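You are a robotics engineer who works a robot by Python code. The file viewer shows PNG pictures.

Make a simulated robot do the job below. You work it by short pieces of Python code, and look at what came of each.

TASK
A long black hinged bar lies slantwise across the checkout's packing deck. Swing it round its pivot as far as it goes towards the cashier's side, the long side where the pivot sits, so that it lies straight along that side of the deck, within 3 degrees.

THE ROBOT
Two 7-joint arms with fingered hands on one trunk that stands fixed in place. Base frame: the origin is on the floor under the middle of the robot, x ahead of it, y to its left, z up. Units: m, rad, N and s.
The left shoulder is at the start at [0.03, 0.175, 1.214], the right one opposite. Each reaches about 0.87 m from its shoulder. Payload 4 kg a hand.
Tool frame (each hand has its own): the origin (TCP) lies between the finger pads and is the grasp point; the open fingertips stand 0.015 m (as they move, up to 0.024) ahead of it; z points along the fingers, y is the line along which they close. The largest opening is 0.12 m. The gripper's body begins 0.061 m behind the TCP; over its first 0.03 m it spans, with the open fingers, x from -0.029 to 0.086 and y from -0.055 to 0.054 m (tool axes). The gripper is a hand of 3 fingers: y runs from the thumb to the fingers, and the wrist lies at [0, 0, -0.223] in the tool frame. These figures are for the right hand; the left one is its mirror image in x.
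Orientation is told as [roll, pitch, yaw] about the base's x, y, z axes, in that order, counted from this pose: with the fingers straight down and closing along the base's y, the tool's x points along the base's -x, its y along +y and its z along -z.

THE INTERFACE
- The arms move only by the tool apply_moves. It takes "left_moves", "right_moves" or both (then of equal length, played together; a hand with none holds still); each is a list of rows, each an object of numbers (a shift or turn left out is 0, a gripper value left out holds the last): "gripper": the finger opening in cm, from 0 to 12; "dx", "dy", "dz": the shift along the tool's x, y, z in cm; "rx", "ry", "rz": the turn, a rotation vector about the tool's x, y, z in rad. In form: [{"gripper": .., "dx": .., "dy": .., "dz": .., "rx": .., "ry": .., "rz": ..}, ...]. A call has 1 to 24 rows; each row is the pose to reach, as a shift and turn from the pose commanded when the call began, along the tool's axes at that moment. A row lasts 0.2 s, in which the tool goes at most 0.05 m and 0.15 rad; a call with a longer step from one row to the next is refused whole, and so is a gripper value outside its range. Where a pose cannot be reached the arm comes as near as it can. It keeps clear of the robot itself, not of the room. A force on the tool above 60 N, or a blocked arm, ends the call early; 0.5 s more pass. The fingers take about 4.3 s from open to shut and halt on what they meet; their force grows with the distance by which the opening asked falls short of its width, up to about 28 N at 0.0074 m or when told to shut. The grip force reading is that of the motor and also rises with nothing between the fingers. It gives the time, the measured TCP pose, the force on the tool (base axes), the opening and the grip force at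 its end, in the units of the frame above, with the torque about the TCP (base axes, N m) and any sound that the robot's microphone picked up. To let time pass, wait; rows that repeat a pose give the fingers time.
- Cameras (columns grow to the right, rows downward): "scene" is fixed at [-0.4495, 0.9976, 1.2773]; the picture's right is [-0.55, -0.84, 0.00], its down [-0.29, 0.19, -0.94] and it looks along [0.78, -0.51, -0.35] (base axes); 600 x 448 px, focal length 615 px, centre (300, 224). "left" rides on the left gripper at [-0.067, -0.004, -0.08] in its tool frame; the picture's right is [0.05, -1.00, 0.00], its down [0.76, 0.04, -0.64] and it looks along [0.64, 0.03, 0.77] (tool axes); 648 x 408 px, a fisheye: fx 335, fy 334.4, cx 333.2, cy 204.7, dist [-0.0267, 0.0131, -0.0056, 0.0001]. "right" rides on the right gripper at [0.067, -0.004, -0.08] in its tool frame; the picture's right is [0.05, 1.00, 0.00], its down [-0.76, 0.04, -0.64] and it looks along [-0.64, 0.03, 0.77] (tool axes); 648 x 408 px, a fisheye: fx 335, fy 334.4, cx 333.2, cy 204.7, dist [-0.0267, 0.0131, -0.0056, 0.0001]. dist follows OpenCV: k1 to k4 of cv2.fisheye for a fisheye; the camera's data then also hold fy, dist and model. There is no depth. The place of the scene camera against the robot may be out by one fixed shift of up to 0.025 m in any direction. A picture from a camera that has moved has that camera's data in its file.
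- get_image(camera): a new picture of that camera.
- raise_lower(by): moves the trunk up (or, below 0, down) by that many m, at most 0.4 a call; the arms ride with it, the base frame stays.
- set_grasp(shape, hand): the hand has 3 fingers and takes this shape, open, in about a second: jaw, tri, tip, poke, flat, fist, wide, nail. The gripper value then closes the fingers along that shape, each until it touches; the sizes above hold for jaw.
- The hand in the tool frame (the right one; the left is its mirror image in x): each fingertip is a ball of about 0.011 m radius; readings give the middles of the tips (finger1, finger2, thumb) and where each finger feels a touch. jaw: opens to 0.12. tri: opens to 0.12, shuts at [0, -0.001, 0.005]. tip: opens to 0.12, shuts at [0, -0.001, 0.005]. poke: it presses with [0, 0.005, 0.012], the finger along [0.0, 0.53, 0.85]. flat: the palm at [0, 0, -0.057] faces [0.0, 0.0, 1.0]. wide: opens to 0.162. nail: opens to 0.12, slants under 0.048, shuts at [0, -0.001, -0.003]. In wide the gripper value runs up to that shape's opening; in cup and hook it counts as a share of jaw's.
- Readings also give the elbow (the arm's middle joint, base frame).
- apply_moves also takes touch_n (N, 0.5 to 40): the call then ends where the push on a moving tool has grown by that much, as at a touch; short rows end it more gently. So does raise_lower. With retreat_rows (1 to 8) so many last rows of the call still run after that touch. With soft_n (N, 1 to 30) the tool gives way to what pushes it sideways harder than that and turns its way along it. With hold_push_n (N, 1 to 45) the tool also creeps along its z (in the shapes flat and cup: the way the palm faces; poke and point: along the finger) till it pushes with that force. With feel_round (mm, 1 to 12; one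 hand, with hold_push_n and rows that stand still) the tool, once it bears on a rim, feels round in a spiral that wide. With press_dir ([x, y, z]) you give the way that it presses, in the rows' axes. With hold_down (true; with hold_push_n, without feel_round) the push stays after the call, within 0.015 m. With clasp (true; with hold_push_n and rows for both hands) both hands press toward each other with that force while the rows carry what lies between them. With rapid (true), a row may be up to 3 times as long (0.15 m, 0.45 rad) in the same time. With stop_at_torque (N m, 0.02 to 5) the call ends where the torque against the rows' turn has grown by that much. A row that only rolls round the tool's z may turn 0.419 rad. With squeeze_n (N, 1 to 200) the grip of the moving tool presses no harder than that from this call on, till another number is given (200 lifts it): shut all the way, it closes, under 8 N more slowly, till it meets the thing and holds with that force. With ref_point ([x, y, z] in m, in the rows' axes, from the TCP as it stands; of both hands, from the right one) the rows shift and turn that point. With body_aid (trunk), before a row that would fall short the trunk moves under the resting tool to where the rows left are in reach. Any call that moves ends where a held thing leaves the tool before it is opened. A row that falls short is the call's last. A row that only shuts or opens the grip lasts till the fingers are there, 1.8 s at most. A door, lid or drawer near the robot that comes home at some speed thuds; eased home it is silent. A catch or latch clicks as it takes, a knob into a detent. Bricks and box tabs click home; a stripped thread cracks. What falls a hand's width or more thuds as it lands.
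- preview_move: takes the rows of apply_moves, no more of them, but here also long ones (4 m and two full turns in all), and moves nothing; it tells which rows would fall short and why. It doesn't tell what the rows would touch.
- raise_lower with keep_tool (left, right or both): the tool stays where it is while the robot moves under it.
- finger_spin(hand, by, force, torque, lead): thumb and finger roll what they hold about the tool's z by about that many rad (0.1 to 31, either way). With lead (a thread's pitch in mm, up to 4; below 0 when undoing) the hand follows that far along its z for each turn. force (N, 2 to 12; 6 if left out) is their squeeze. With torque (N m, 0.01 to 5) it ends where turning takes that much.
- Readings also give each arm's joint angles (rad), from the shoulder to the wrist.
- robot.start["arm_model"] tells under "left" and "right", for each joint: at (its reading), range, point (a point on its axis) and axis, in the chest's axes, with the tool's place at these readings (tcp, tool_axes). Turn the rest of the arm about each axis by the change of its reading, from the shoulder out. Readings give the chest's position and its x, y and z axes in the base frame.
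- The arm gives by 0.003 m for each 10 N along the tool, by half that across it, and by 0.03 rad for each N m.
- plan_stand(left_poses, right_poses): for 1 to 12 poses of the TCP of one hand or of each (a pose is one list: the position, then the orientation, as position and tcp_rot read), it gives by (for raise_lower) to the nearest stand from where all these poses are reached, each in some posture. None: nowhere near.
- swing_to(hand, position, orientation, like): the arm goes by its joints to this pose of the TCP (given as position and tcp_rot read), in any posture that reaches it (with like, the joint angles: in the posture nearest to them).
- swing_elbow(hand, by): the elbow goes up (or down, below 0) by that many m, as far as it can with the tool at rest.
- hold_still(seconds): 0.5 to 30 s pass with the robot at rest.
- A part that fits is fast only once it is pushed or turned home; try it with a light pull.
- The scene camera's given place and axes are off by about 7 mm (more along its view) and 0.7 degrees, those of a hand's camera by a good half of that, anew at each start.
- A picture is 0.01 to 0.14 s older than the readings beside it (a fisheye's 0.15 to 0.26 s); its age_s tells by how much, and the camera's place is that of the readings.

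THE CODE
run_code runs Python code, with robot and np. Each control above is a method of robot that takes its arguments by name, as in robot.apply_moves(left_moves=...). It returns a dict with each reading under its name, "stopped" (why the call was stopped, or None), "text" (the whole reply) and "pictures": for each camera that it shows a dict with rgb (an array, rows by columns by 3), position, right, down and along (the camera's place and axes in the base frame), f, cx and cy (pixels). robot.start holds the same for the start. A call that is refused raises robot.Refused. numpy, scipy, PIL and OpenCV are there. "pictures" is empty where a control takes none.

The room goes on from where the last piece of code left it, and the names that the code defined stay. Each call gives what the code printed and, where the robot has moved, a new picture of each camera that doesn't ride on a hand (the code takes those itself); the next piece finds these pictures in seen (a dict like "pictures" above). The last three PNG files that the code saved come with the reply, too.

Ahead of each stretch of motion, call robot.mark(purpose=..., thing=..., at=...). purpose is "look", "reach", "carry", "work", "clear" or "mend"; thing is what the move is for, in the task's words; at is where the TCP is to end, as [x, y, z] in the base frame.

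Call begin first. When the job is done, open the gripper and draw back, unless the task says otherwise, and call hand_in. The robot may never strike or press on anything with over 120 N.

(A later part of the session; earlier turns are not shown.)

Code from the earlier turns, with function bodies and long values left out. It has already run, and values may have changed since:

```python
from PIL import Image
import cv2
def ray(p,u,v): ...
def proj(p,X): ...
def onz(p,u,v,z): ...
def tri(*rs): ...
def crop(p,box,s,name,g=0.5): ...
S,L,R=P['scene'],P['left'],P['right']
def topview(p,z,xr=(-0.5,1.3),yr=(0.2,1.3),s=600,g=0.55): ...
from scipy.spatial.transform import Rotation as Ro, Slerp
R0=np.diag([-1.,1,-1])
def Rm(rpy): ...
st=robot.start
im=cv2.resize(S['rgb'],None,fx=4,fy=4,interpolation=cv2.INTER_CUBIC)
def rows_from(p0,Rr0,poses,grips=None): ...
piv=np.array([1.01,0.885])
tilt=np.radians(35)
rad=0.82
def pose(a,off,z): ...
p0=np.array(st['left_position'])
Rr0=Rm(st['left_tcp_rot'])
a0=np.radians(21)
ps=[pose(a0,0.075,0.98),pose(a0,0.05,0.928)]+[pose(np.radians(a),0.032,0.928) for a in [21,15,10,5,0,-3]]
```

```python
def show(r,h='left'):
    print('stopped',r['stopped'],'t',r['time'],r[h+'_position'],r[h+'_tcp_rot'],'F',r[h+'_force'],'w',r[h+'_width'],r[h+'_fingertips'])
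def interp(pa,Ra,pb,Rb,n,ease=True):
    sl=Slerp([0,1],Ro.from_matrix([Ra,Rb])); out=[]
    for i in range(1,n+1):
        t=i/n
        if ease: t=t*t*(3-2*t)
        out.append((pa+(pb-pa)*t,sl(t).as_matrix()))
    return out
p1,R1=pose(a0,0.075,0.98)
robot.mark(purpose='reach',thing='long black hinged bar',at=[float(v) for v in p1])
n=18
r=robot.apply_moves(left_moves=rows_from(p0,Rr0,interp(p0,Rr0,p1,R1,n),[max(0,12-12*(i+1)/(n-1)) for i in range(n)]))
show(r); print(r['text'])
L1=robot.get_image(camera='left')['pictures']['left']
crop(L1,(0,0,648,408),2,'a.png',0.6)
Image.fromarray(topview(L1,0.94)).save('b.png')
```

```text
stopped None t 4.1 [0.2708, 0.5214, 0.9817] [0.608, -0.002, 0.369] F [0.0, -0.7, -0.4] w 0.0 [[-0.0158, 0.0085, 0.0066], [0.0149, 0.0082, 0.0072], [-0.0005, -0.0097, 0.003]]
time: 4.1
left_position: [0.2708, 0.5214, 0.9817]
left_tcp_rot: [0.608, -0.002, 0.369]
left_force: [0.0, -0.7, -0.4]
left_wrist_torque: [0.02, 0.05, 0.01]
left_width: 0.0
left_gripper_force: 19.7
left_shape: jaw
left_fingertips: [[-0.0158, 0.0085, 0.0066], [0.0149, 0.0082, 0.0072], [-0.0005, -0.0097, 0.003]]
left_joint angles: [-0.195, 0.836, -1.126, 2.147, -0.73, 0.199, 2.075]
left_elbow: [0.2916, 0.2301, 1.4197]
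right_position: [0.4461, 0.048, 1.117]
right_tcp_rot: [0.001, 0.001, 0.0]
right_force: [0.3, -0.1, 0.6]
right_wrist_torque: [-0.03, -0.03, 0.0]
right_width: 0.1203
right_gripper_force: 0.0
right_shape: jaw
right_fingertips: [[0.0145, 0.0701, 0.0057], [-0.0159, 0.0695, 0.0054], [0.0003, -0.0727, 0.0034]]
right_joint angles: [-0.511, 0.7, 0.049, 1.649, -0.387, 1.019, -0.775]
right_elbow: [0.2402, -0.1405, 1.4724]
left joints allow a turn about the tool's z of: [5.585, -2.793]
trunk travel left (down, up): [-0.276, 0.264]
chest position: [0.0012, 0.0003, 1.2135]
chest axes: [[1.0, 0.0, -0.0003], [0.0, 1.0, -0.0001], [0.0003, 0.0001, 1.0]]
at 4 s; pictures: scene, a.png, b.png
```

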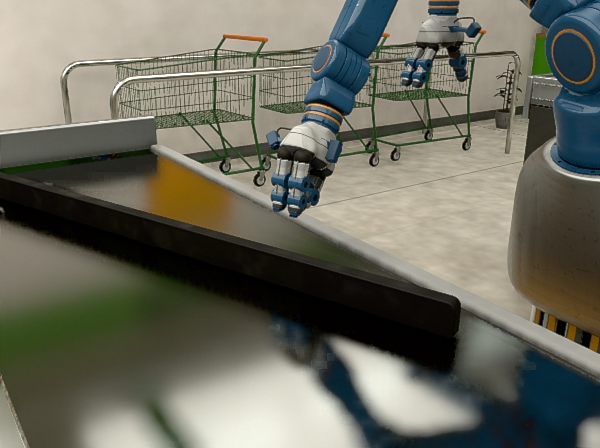

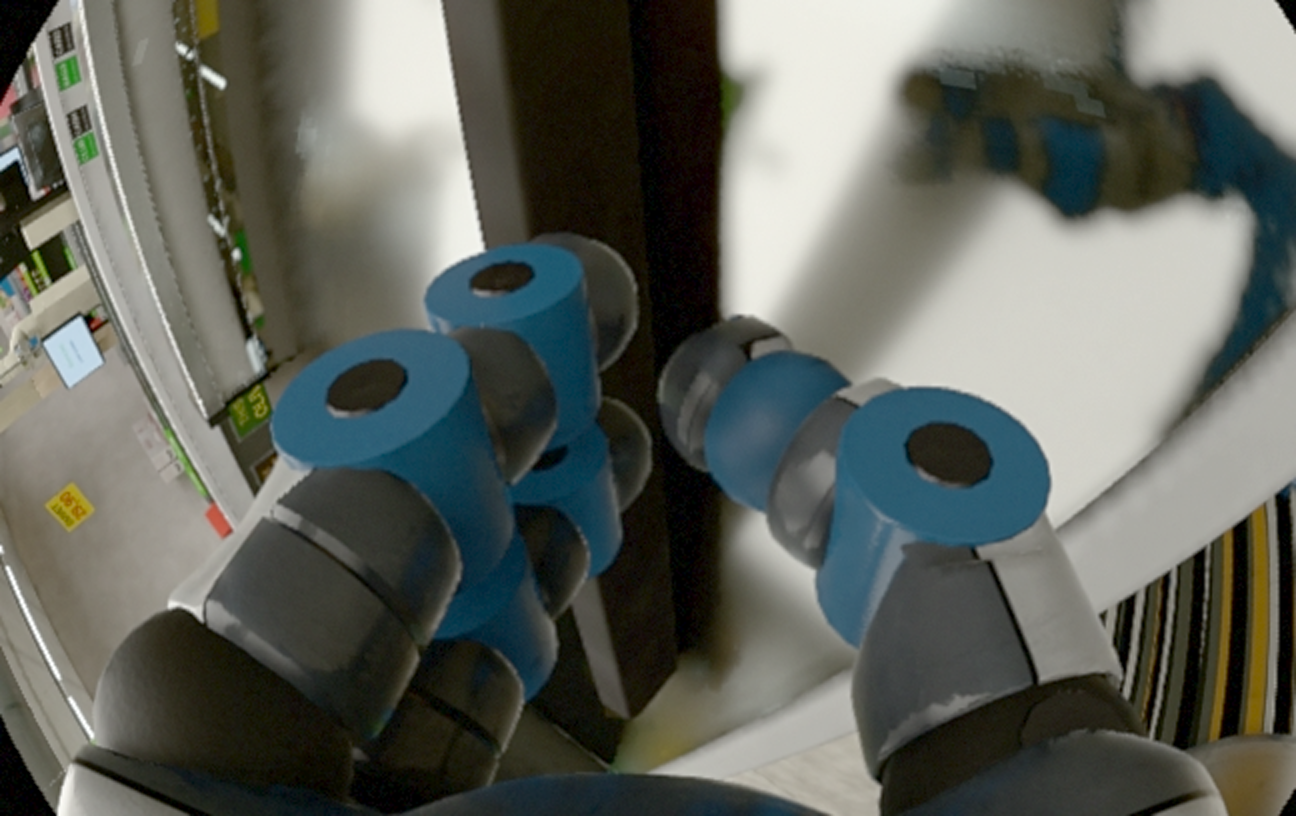

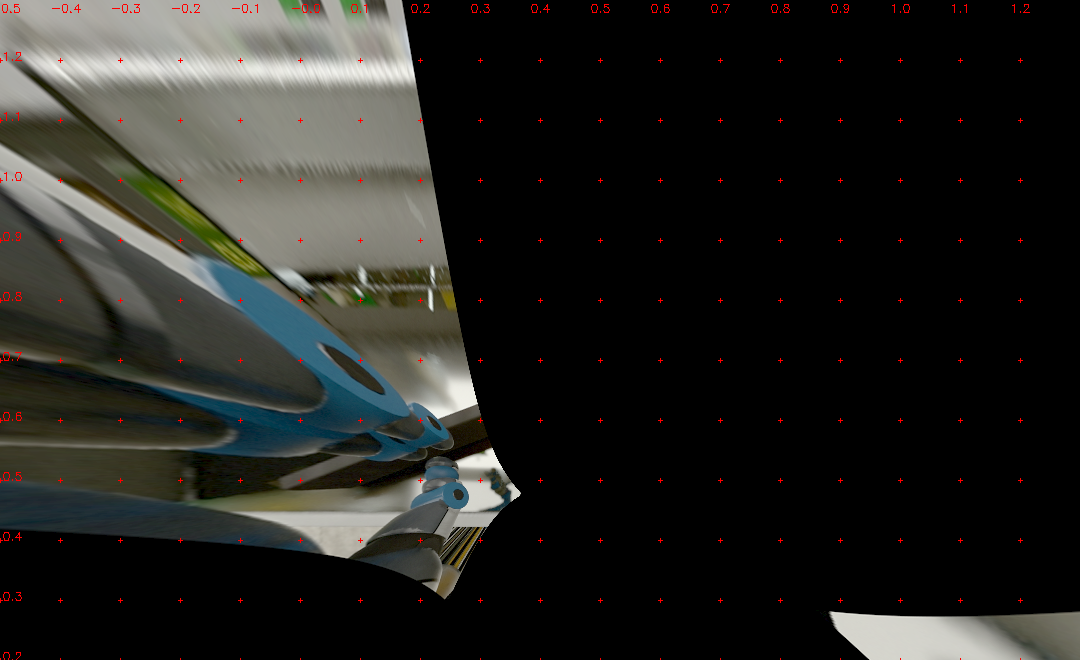

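```python
print(L1['position'])
print('top end near',tri(ray(L,280+582/8,240+727/8),ray(L1,629/2,718/2)))
print('bottom end near',tri(ray(L,280+595/8,240+570/8),ray(L1,677/2,668/2)))
def plane(p,a,b):
    o,d1=ray(p,*a);_,d2=ray(p,*b);n=np.cross(d1,d2);n/=np.linalg.norm(n);return n,n@o
def hit(pl,p,u,v):
    o,d=ray(p,u,v);return o+d*(pl[1]-pl[0]@o)/(pl[0]@d)
far=plane(L,(92,0),(280+497/8,240+742/8))
print('far top edge',hit(far,L1,441/2,0),hit(far,L1,484/2,245/2),hit(far,L1,600/2,700/2))
near=plane(L,(230/2,0),(280+582/8,240+727/8))
print('near top edge',hit(near,L1,497/2,0),hit(near,L1,530/2,235/2),hit(near,L1,629/2,718/2))
bot=plane(L,(291/2,0),(280+595/8,240+570/8))
print('near bottom edge',hit(bot,L1,629/2,0),hit(bot,L1,646/2,250/2),hit(bot,L1,677/2,668/2))
crop(L1,(200,0,400,408),3,'a.png',0.4)
crop(seen['scene'],(220,100,400,400),4,'b.png',0.6)
```

```text
[0.3514 0.501  1.0438]
top end near (array([-0.02081179,  0.48658222,  0.94112231]), [np.float64(0.000717639270615473), np.float64(0.0007176392706154188)])
bottom end near (array([-0.04313839,  0.48205283,  0.88985792]), [np.float64(0.0009358077872599328), np.float64(0.0009358077872599599)])
far top edge [0.29567935 0.62726528 0.94041523] [0.23082112 0.60291632 0.94000296] [-0.01982308  0.50497226  0.94344787]
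near top edge [0.30045348 0.60929301 0.93878975] [0.24308341 0.58784311 0.93873086] [-0.03150053  0.48543465  0.93807376]
near bottom edge [0.2928627  0.60948137 0.88750447] [0.21481077 0.58099366 0.88653189] [-0.06429998  0.48006052  0.88142293]
at 4 s; pictures: a.png, b.png
```

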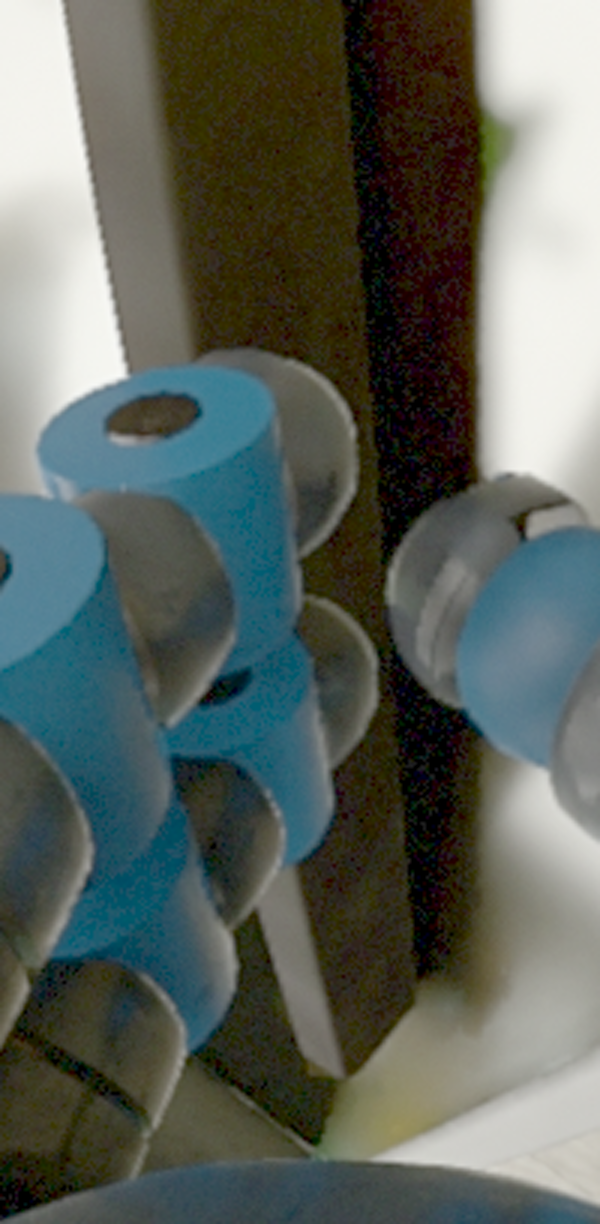

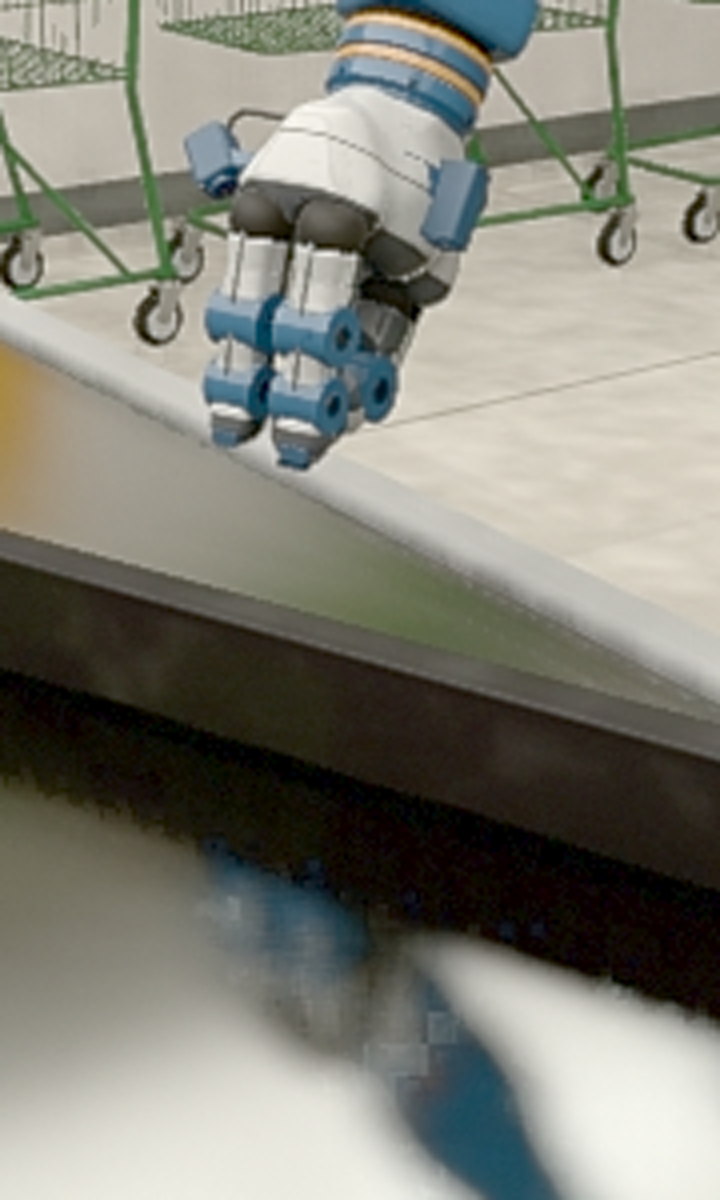

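```python
piv=np.array([1.02,0.891]); rad=0.83; a0=np.radians(20.7); zp=0.92
cur=(p1,R1)
p2,R2=pose(a0,0.043,zp)
robot.mark(purpose='reach',thing='long black hinged bar',at=[float(v) for v in p2])
r=robot.apply_moves(left_moves=rows_from(*cur,interp(*cur,p2,R2,6))); show(r); cur=(p2,R2)
if r['stopped'] is None and np.linalg.norm(r['left_force'])<4:
    robot.mark(purpose='work',thing='long black hinged bar',at=[float(v) for v in pose(0,0.032,zp)[0]])
    n=8
    ps=[pose(a0-np.radians(2.7)*(i/n),0.043-0.011*i/n,zp) for i in range(1,n+1)]
    r=robot.apply_moves(left_moves=rows_from(*cur,ps),touch_n=20); show(r); cur=ps[-1]; print(r['text'])
L2=robot.get_image(camera='left')['pictures']['left']
crop(L2,(0,0,648,408),2,'a.png',0.6)
```

```text
stopped None t 5.8 [0.2571, 0.5576, 0.9205] [0.608, 0.001, 0.361] F [-0.3, -0.7, 0.0] w 0.0 [[-0.0169, 0.0043, 0.0047], [0.0167, 0.0039, 0.0047], [-0.0005, -0.0074, 0.0022]]
stopped None t 8.4 [0.2401, 0.605, 0.9209] [0.612, -0.002, 0.316] F [-0.1, -1.3, 1.4] w 0.0 [[-0.0159, 0.0055, 0.0046], [0.0167, 0.0039, 0.0047], [0.0002, -0.0085, 0.0031]]
time: 8.4
left_position: [0.2401, 0.605, 0.9209]
left_tcp_rot: [0.612, -0.002, 0.316]
left_force: [-0.1, -1.3, 1.4]
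left_wrist_torque: [0.01, 0.01, -0.02]
left_width: 0.0
left_gripper_force: 2.9
left_shape: jaw
left_fingertips: [[-0.0159, 0.0055, 0.0046], [0.0167, 0.0039, 0.0047], [0.0002, -0.0085, 0.0031]]
left_joint angles: [0.124, 1.004, -1.091, 1.983, -0.742, -0.033, 2.0]
left_elbow: [0.3129, 0.2947, 1.346]
right_position: [0.4461, 0.048, 1.1169]
right_tcp_rot: [0.001, 0.001, 0.0]
right_force: [-0.3, 0.8, 0.0]
right_wrist_torque: [0.02, -0.02, 0.02]
right_width: 0.1203
right_gripper_force: 0.1
right_shape: jaw
right_fingertips: [[0.0145, 0.0701, 0.0057], [-0.0159, 0.0695, 0.0054], [0.0003, -0.0727, 0.0034]]
right_joint angles: [-0.511, 0.7, 0.049, 1.649, -0.387, 1.019, -0.775]
right_elbow: [0.2402, -0.1405, 1.4724]
left joints allow a turn about the tool's z of: [6.109, -3.316]
trunk travel left (down, up): [-0.276, 0.264]
chest position: [0.0013, 0.0003, 1.2135]
chest axes: [[1.0, 0.0, -0.0004], [0.0, 1.0, -0.0001], [0.0004, 0.0001, 1.0]]
at 9 s; pictures: scene, a.png
```

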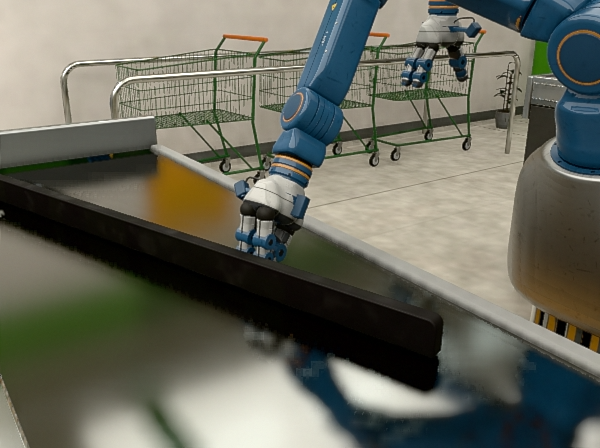

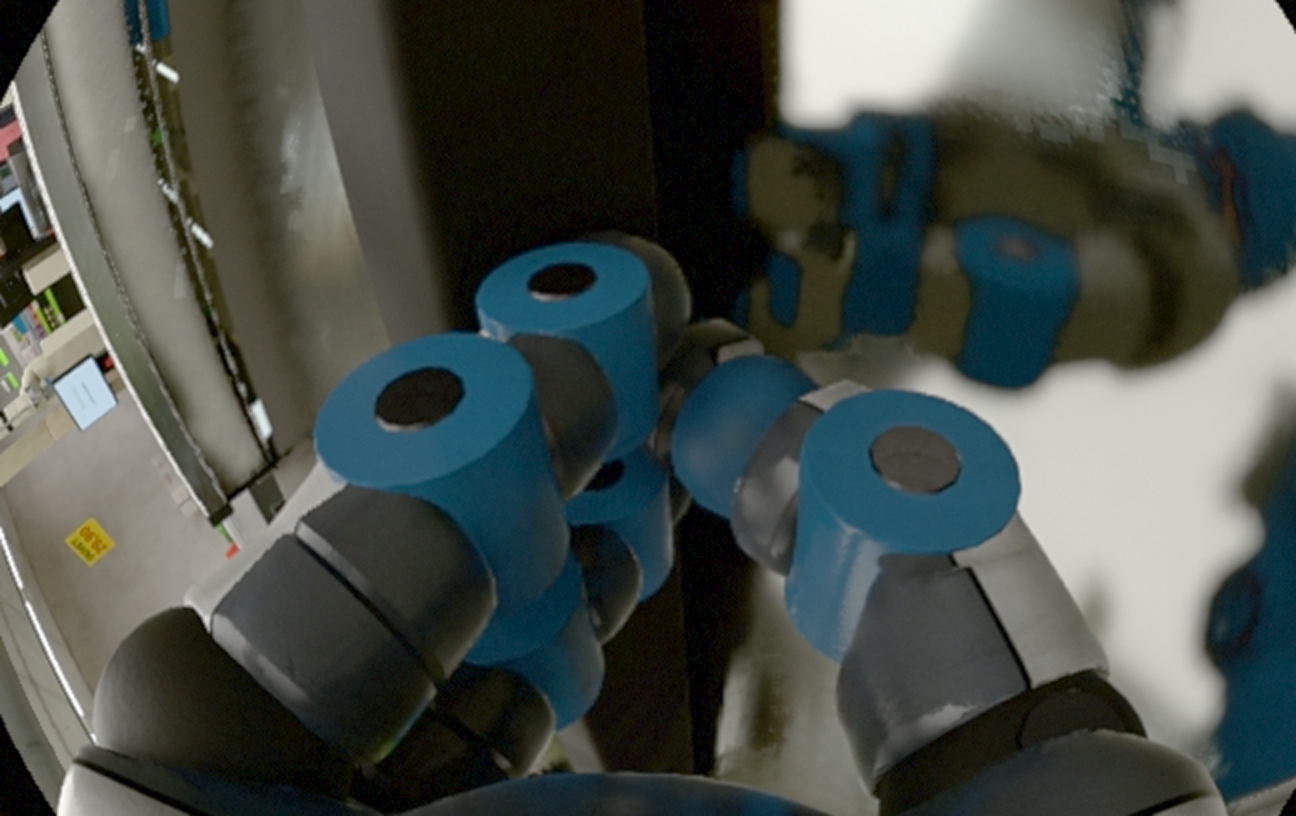

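```python
n=20
ts=np.arange(1,n+1)/n; ss=0.4*ts+0.6*ts*ts*(3-2*ts)
ps=[pose(np.radians(18-15.5*s),0.032,zp) for s in ss]
r=robot.apply_moves(left_moves=rows_from(*cur,ps)); show(r); cur=ps[-1]
if r['stopped'] is None and np.linalg.norm(r['left_force'])<6:
    n=20
    ps=[pose(np.radians(2.5-5*i/n),0.032,zp) for i in range(1,n+1)]
    r=robot.apply_moves(left_moves=rows_from(*cur,ps),touch_n=5); show(r); print(r['text'])
L3=robot.get_image(camera='left')['pictures']['left']
R3=robot.get_image(camera='right')['pictures']['right']
crop(L3,(0,0,648,408),2,'a.png',0.6)
Image.fromarray(topview(L3,0.939,xr=(-0.3,0.4),yr=(0.7,1.15),s=1500)).save('b.png')
crop(R3,(560,260,648,408),8,'c.png',0.6)
```

```text
stopped None t 15.6 [0.1915, 0.8229, 0.9212] [0.614, 0.004, 0.047] F [0.1, -0.4, -0.2] w 0.0 [[-0.0159, 0.0055, 0.0046], [0.0167, 0.0039, 0.0047], [0.0002, -0.0085, 0.0031]]
stopped stopped in row 14 (left hand): the force on the tool changed by as much as was asked; the commanded pose now lies on the row's line, as far along as the tool got t 19.3 [0.1899, 0.867, 0.9214] [0.614, 0.002, -0.007] F [-0.2, -2.5, 0.2] w 0.0 [[-0.016, 0.0043, 0.0051], [0.0167, 0.0039, 0.0047], [0.0002, -0.0085, 0.0031]]
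time: 19.3
left_position: [0.1899, 0.867, 0.9214]
left_tcp_rot: [0.614, 0.002, -0.007]
left_force: [-0.2, -2.5, 0.2]
left_wrist_torque: [0.04, -0.02, -0.02]
left_width: 0.0
left_gripper_force: 2.9
left_shape: jaw
left_fingertips: [[-0.016, 0.0043, 0.0051], [0.0167, 0.0039, 0.0047], [0.0002, -0.0085, 0.0031]]
left_touch: [[-0.0129, 0.006, 0.0076], [0.0128, 0.0063, 0.0078], -]
left_joint angles: [1.372, 0.942, 0.157, 1.004, -0.953, 0.38, 0.974]
left_elbow: [0.091, 0.4982, 1.276]
right_position: [0.446, 0.0477, 1.117]
right_tcp_rot: [0.001, 0.001, 0.0]
right_force: [-0.5, 0.3, 0.2]
right_wrist_torque: [0.02, 0.0, 0.03]
right_width: 0.1203
right_gripper_force: 0.1
right_shape: jaw
right_fingertips: [[0.0145, 0.0701, 0.0057], [-0.0159, 0.0695, 0.0054], [0.0003, -0.0727, 0.0034]]
right_joint angles: [-0.513, 0.7, 0.051, 1.648, -0.387, 1.021, -0.775]
right_elbow: [0.2399, -0.14, 1.4728]
left joints allow a turn about the tool's z of: [4.014, -3.316]
trunk travel left (down, up): [-0.275, 0.265]
chest position: [0.0001, -0.0002, 1.2122]
chest axes: [[1.0, 0.0, -0.0003], [0.0, 1.0, 0.0002], [0.0003, -0.0002, 1.0]]
stopped in row 14 (left hand): the force on the tool changed by as much as was asked; the commanded pose now lies on the row's line, as far along as the tool got
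at 21 s; pictures: scene, a.png, b.png, c.png
```

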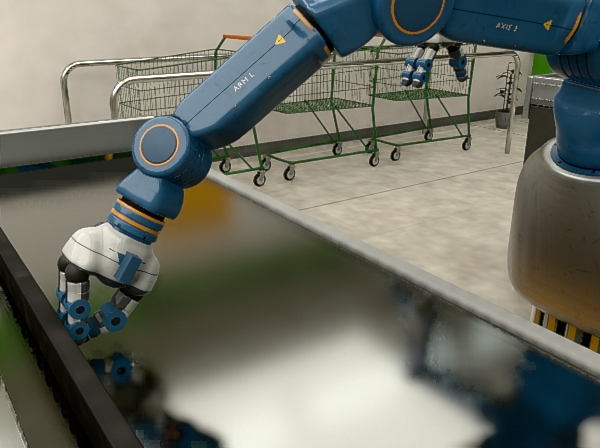

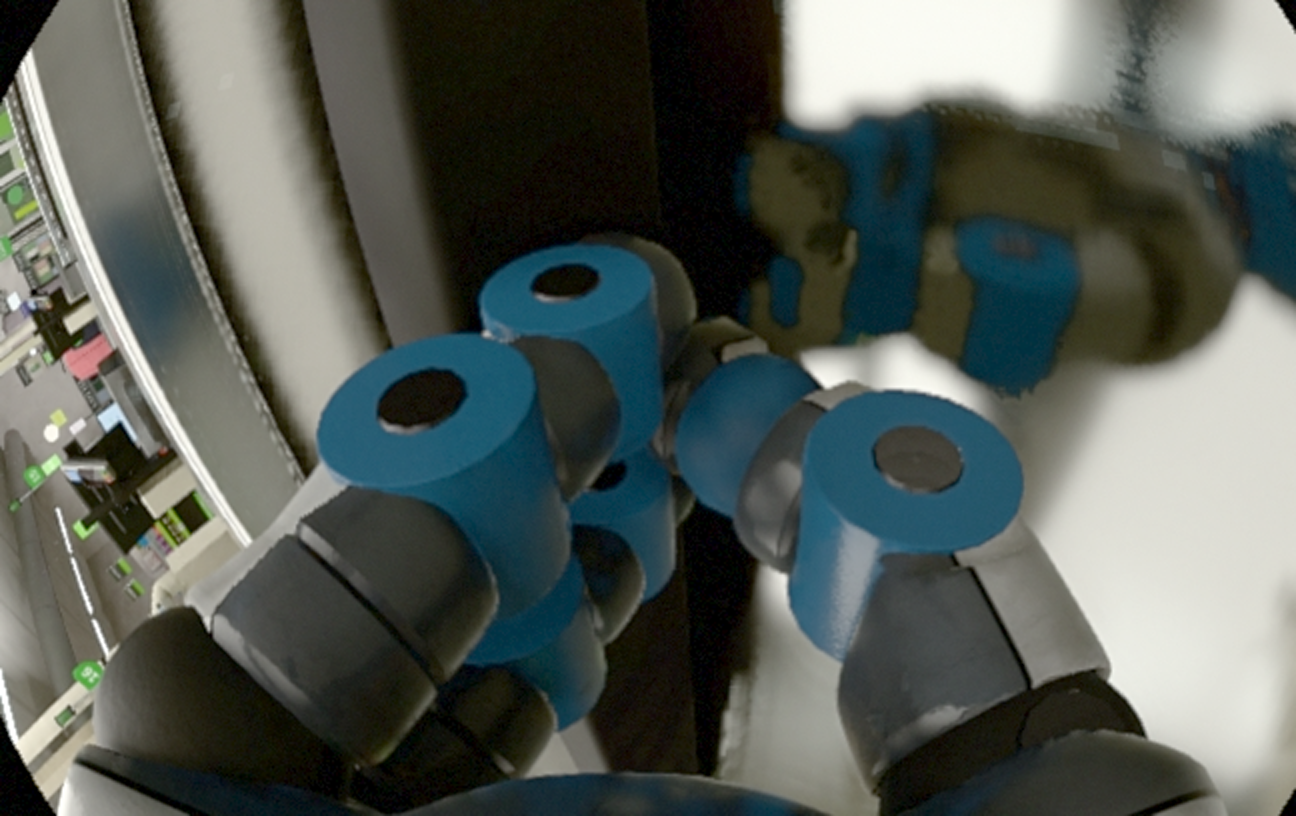

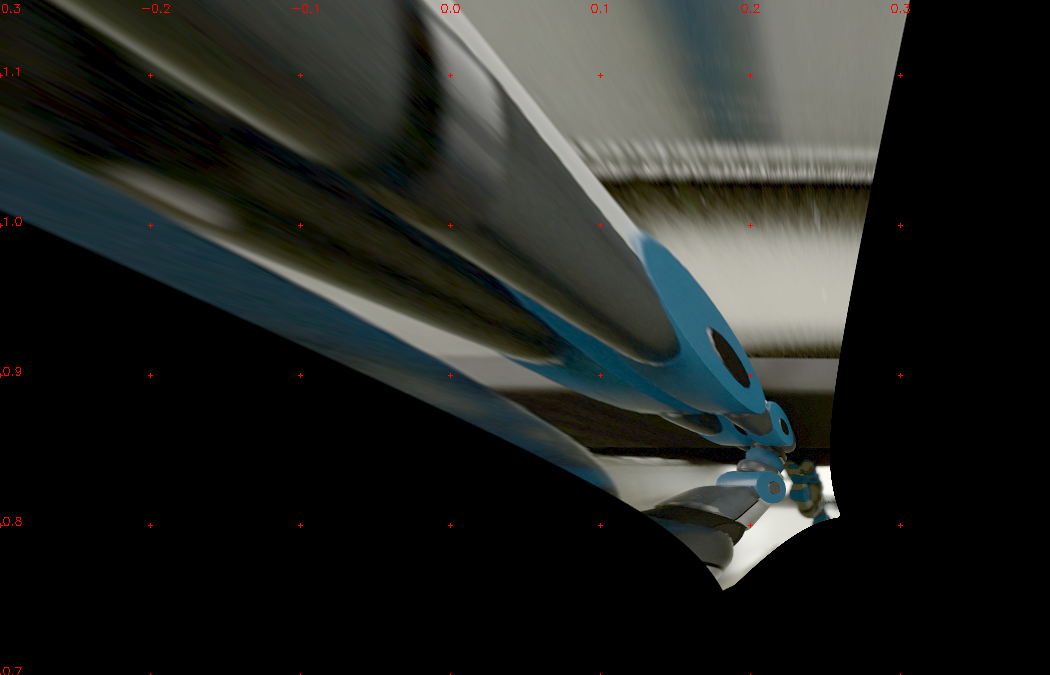

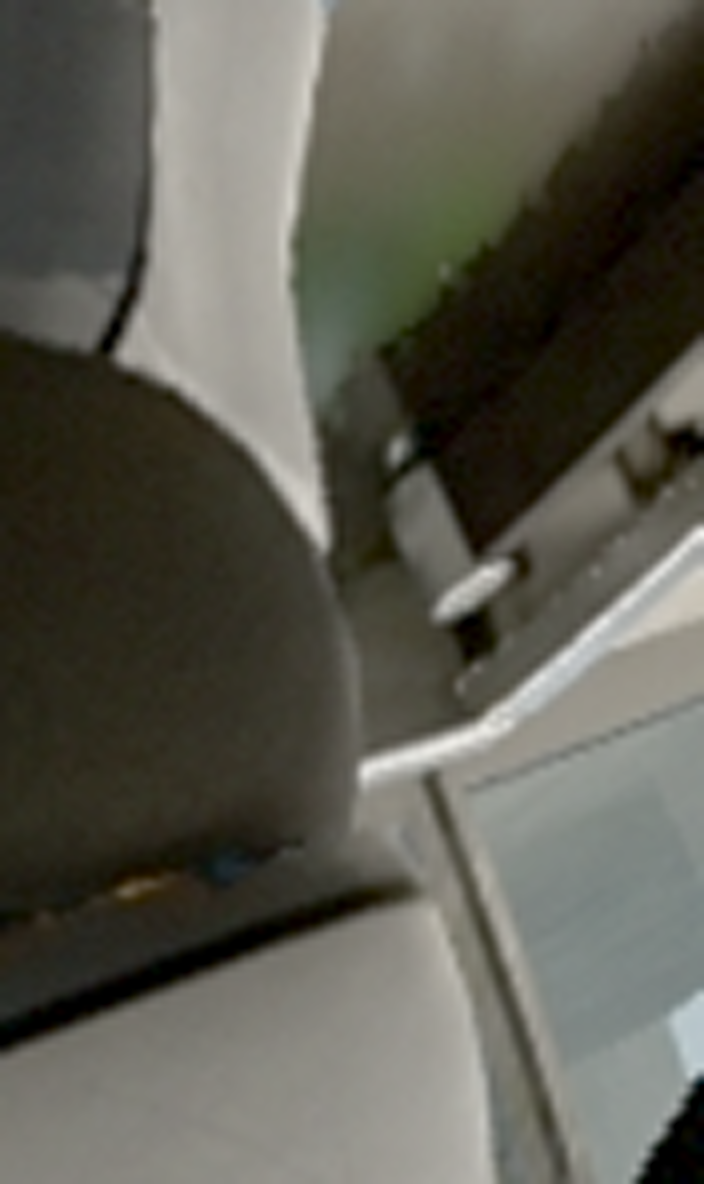

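```python
cur=(np.array(r['left_position']),Rm(r['left_tcp_rot']))
p4=np.array([0.25,0.66,1.09]);R4=Rm([0.25,0,0])
n=20
rows=rows_from(*cur,interp(*cur,p4,R4,n),[float(np.clip(12*(i-3)/(n-4),0,12)) for i in range(n)])
pv=robot.preview_move(left_moves=rows)['text'];print(pv)
if 'every row is in reach' in pv:
    robot.mark(purpose='clear',thing='long black hinged bar',at=[float(v) for v in p4])
    r=robot.apply_moves(left_moves=rows); show(r)
L4=robot.get_image(camera='left')['pictures']['left']
S4=robot.get_image(camera='scene')['pictures']['scene']
crop(L4,(0,0,648,408),2,'a.png',0.6)
Image.fromarray(topview(L4,0.939,xr=(-0.3,0.4),yr=(0.7,1.15),s=1500)).save('b.png')
Image.fromarray(topview(S4,0.939,xr=(-0.3,1.0),yr=(0.4,1.05),s=900)).save('c.png')
```

```text
every row is in reach
left fingertips at the last pose, as now bent (base frame): [[0.263, 0.665, 1.087], [0.231, 0.666, 1.087], [0.247, 0.653, 1.086]]
stopped None t 27.3 [0.2476, 0.6618, 1.0906] [0.247, 0.003, -0.007] F [-0.4, 0.0, 0.2] w 0.101 [[-0.0149, 0.0572, 0.0058], [0.0151, 0.0582, 0.0056], [0.0001, -0.0606, 0.0032]]
at 27 s; pictures: scene, a.png, b.png, c.png
```

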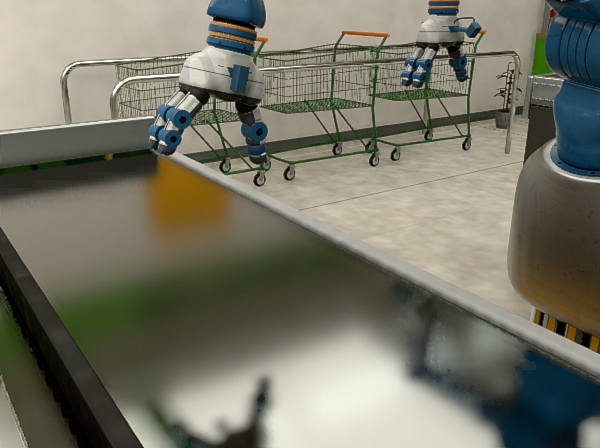

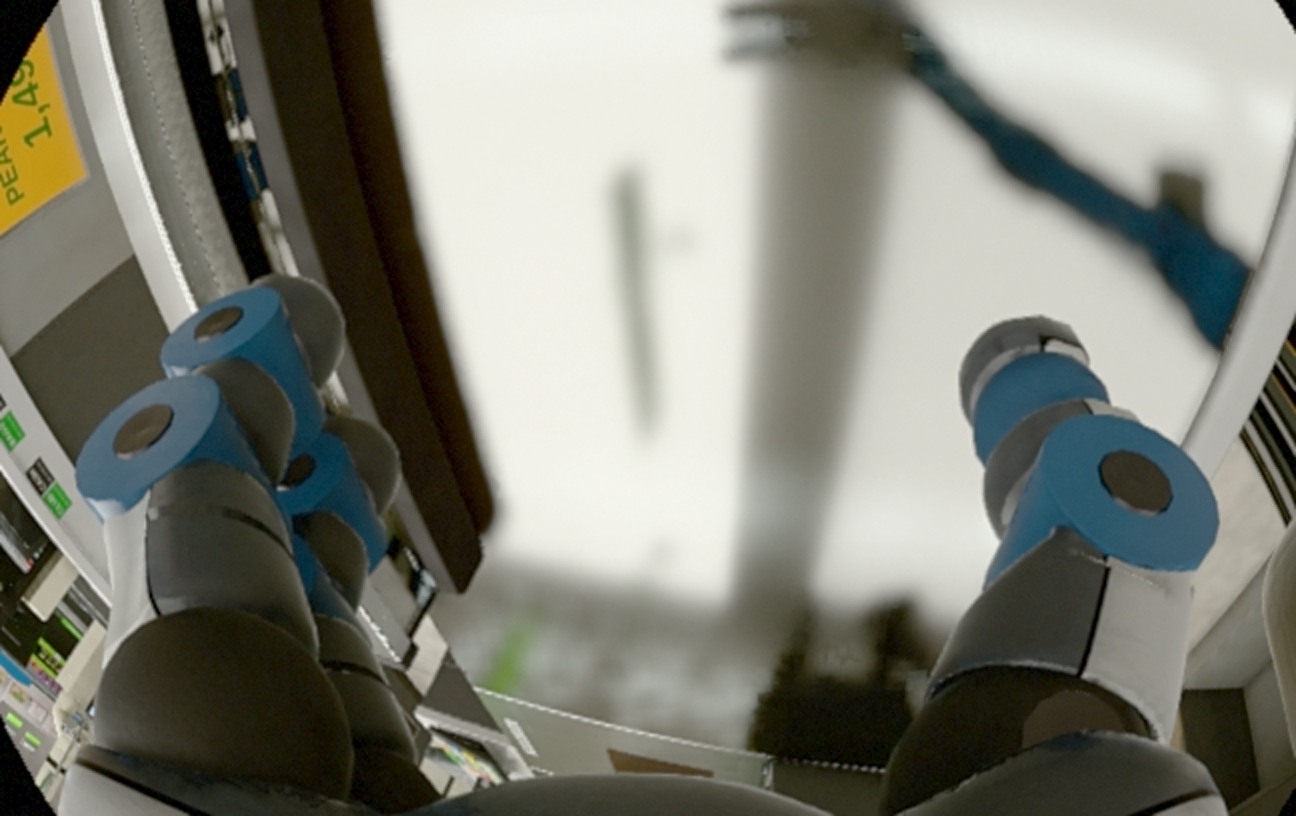

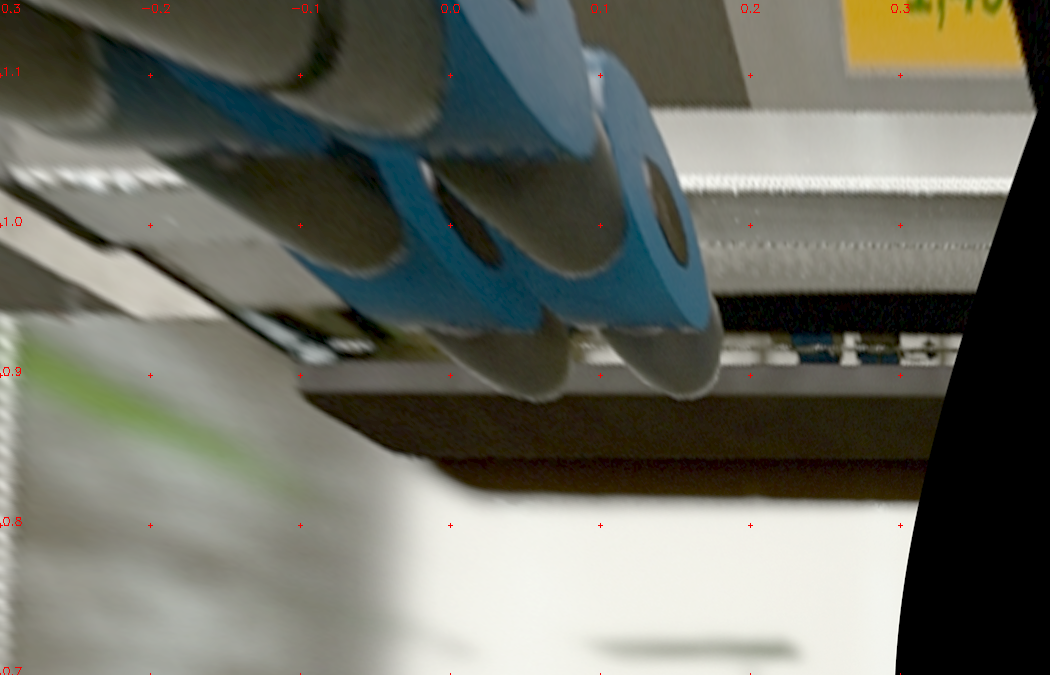

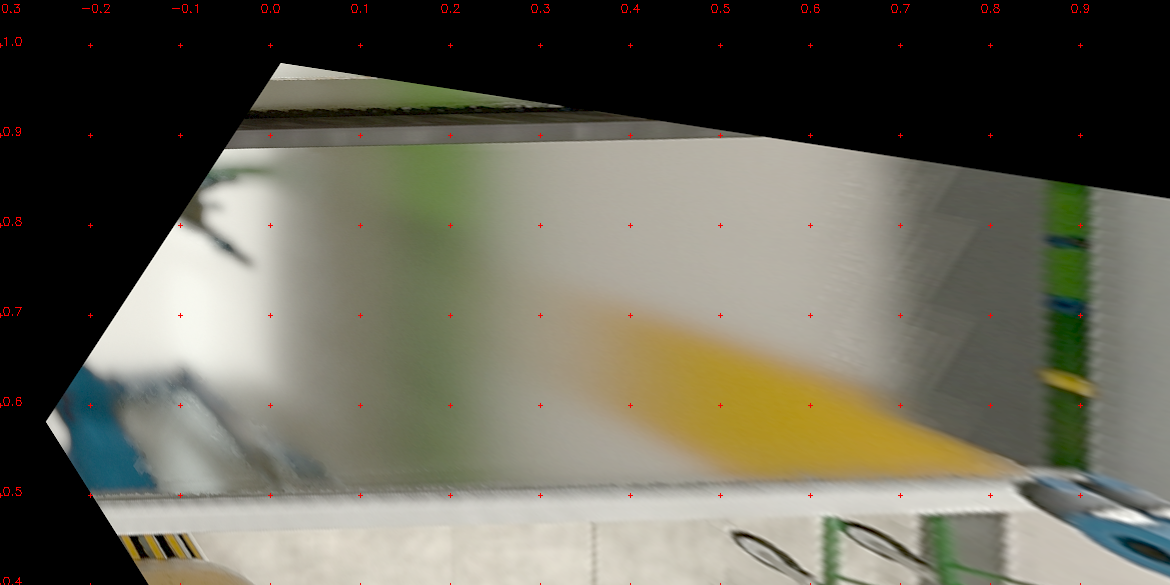

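Request:
hand_in()

```text
Handed in.
```

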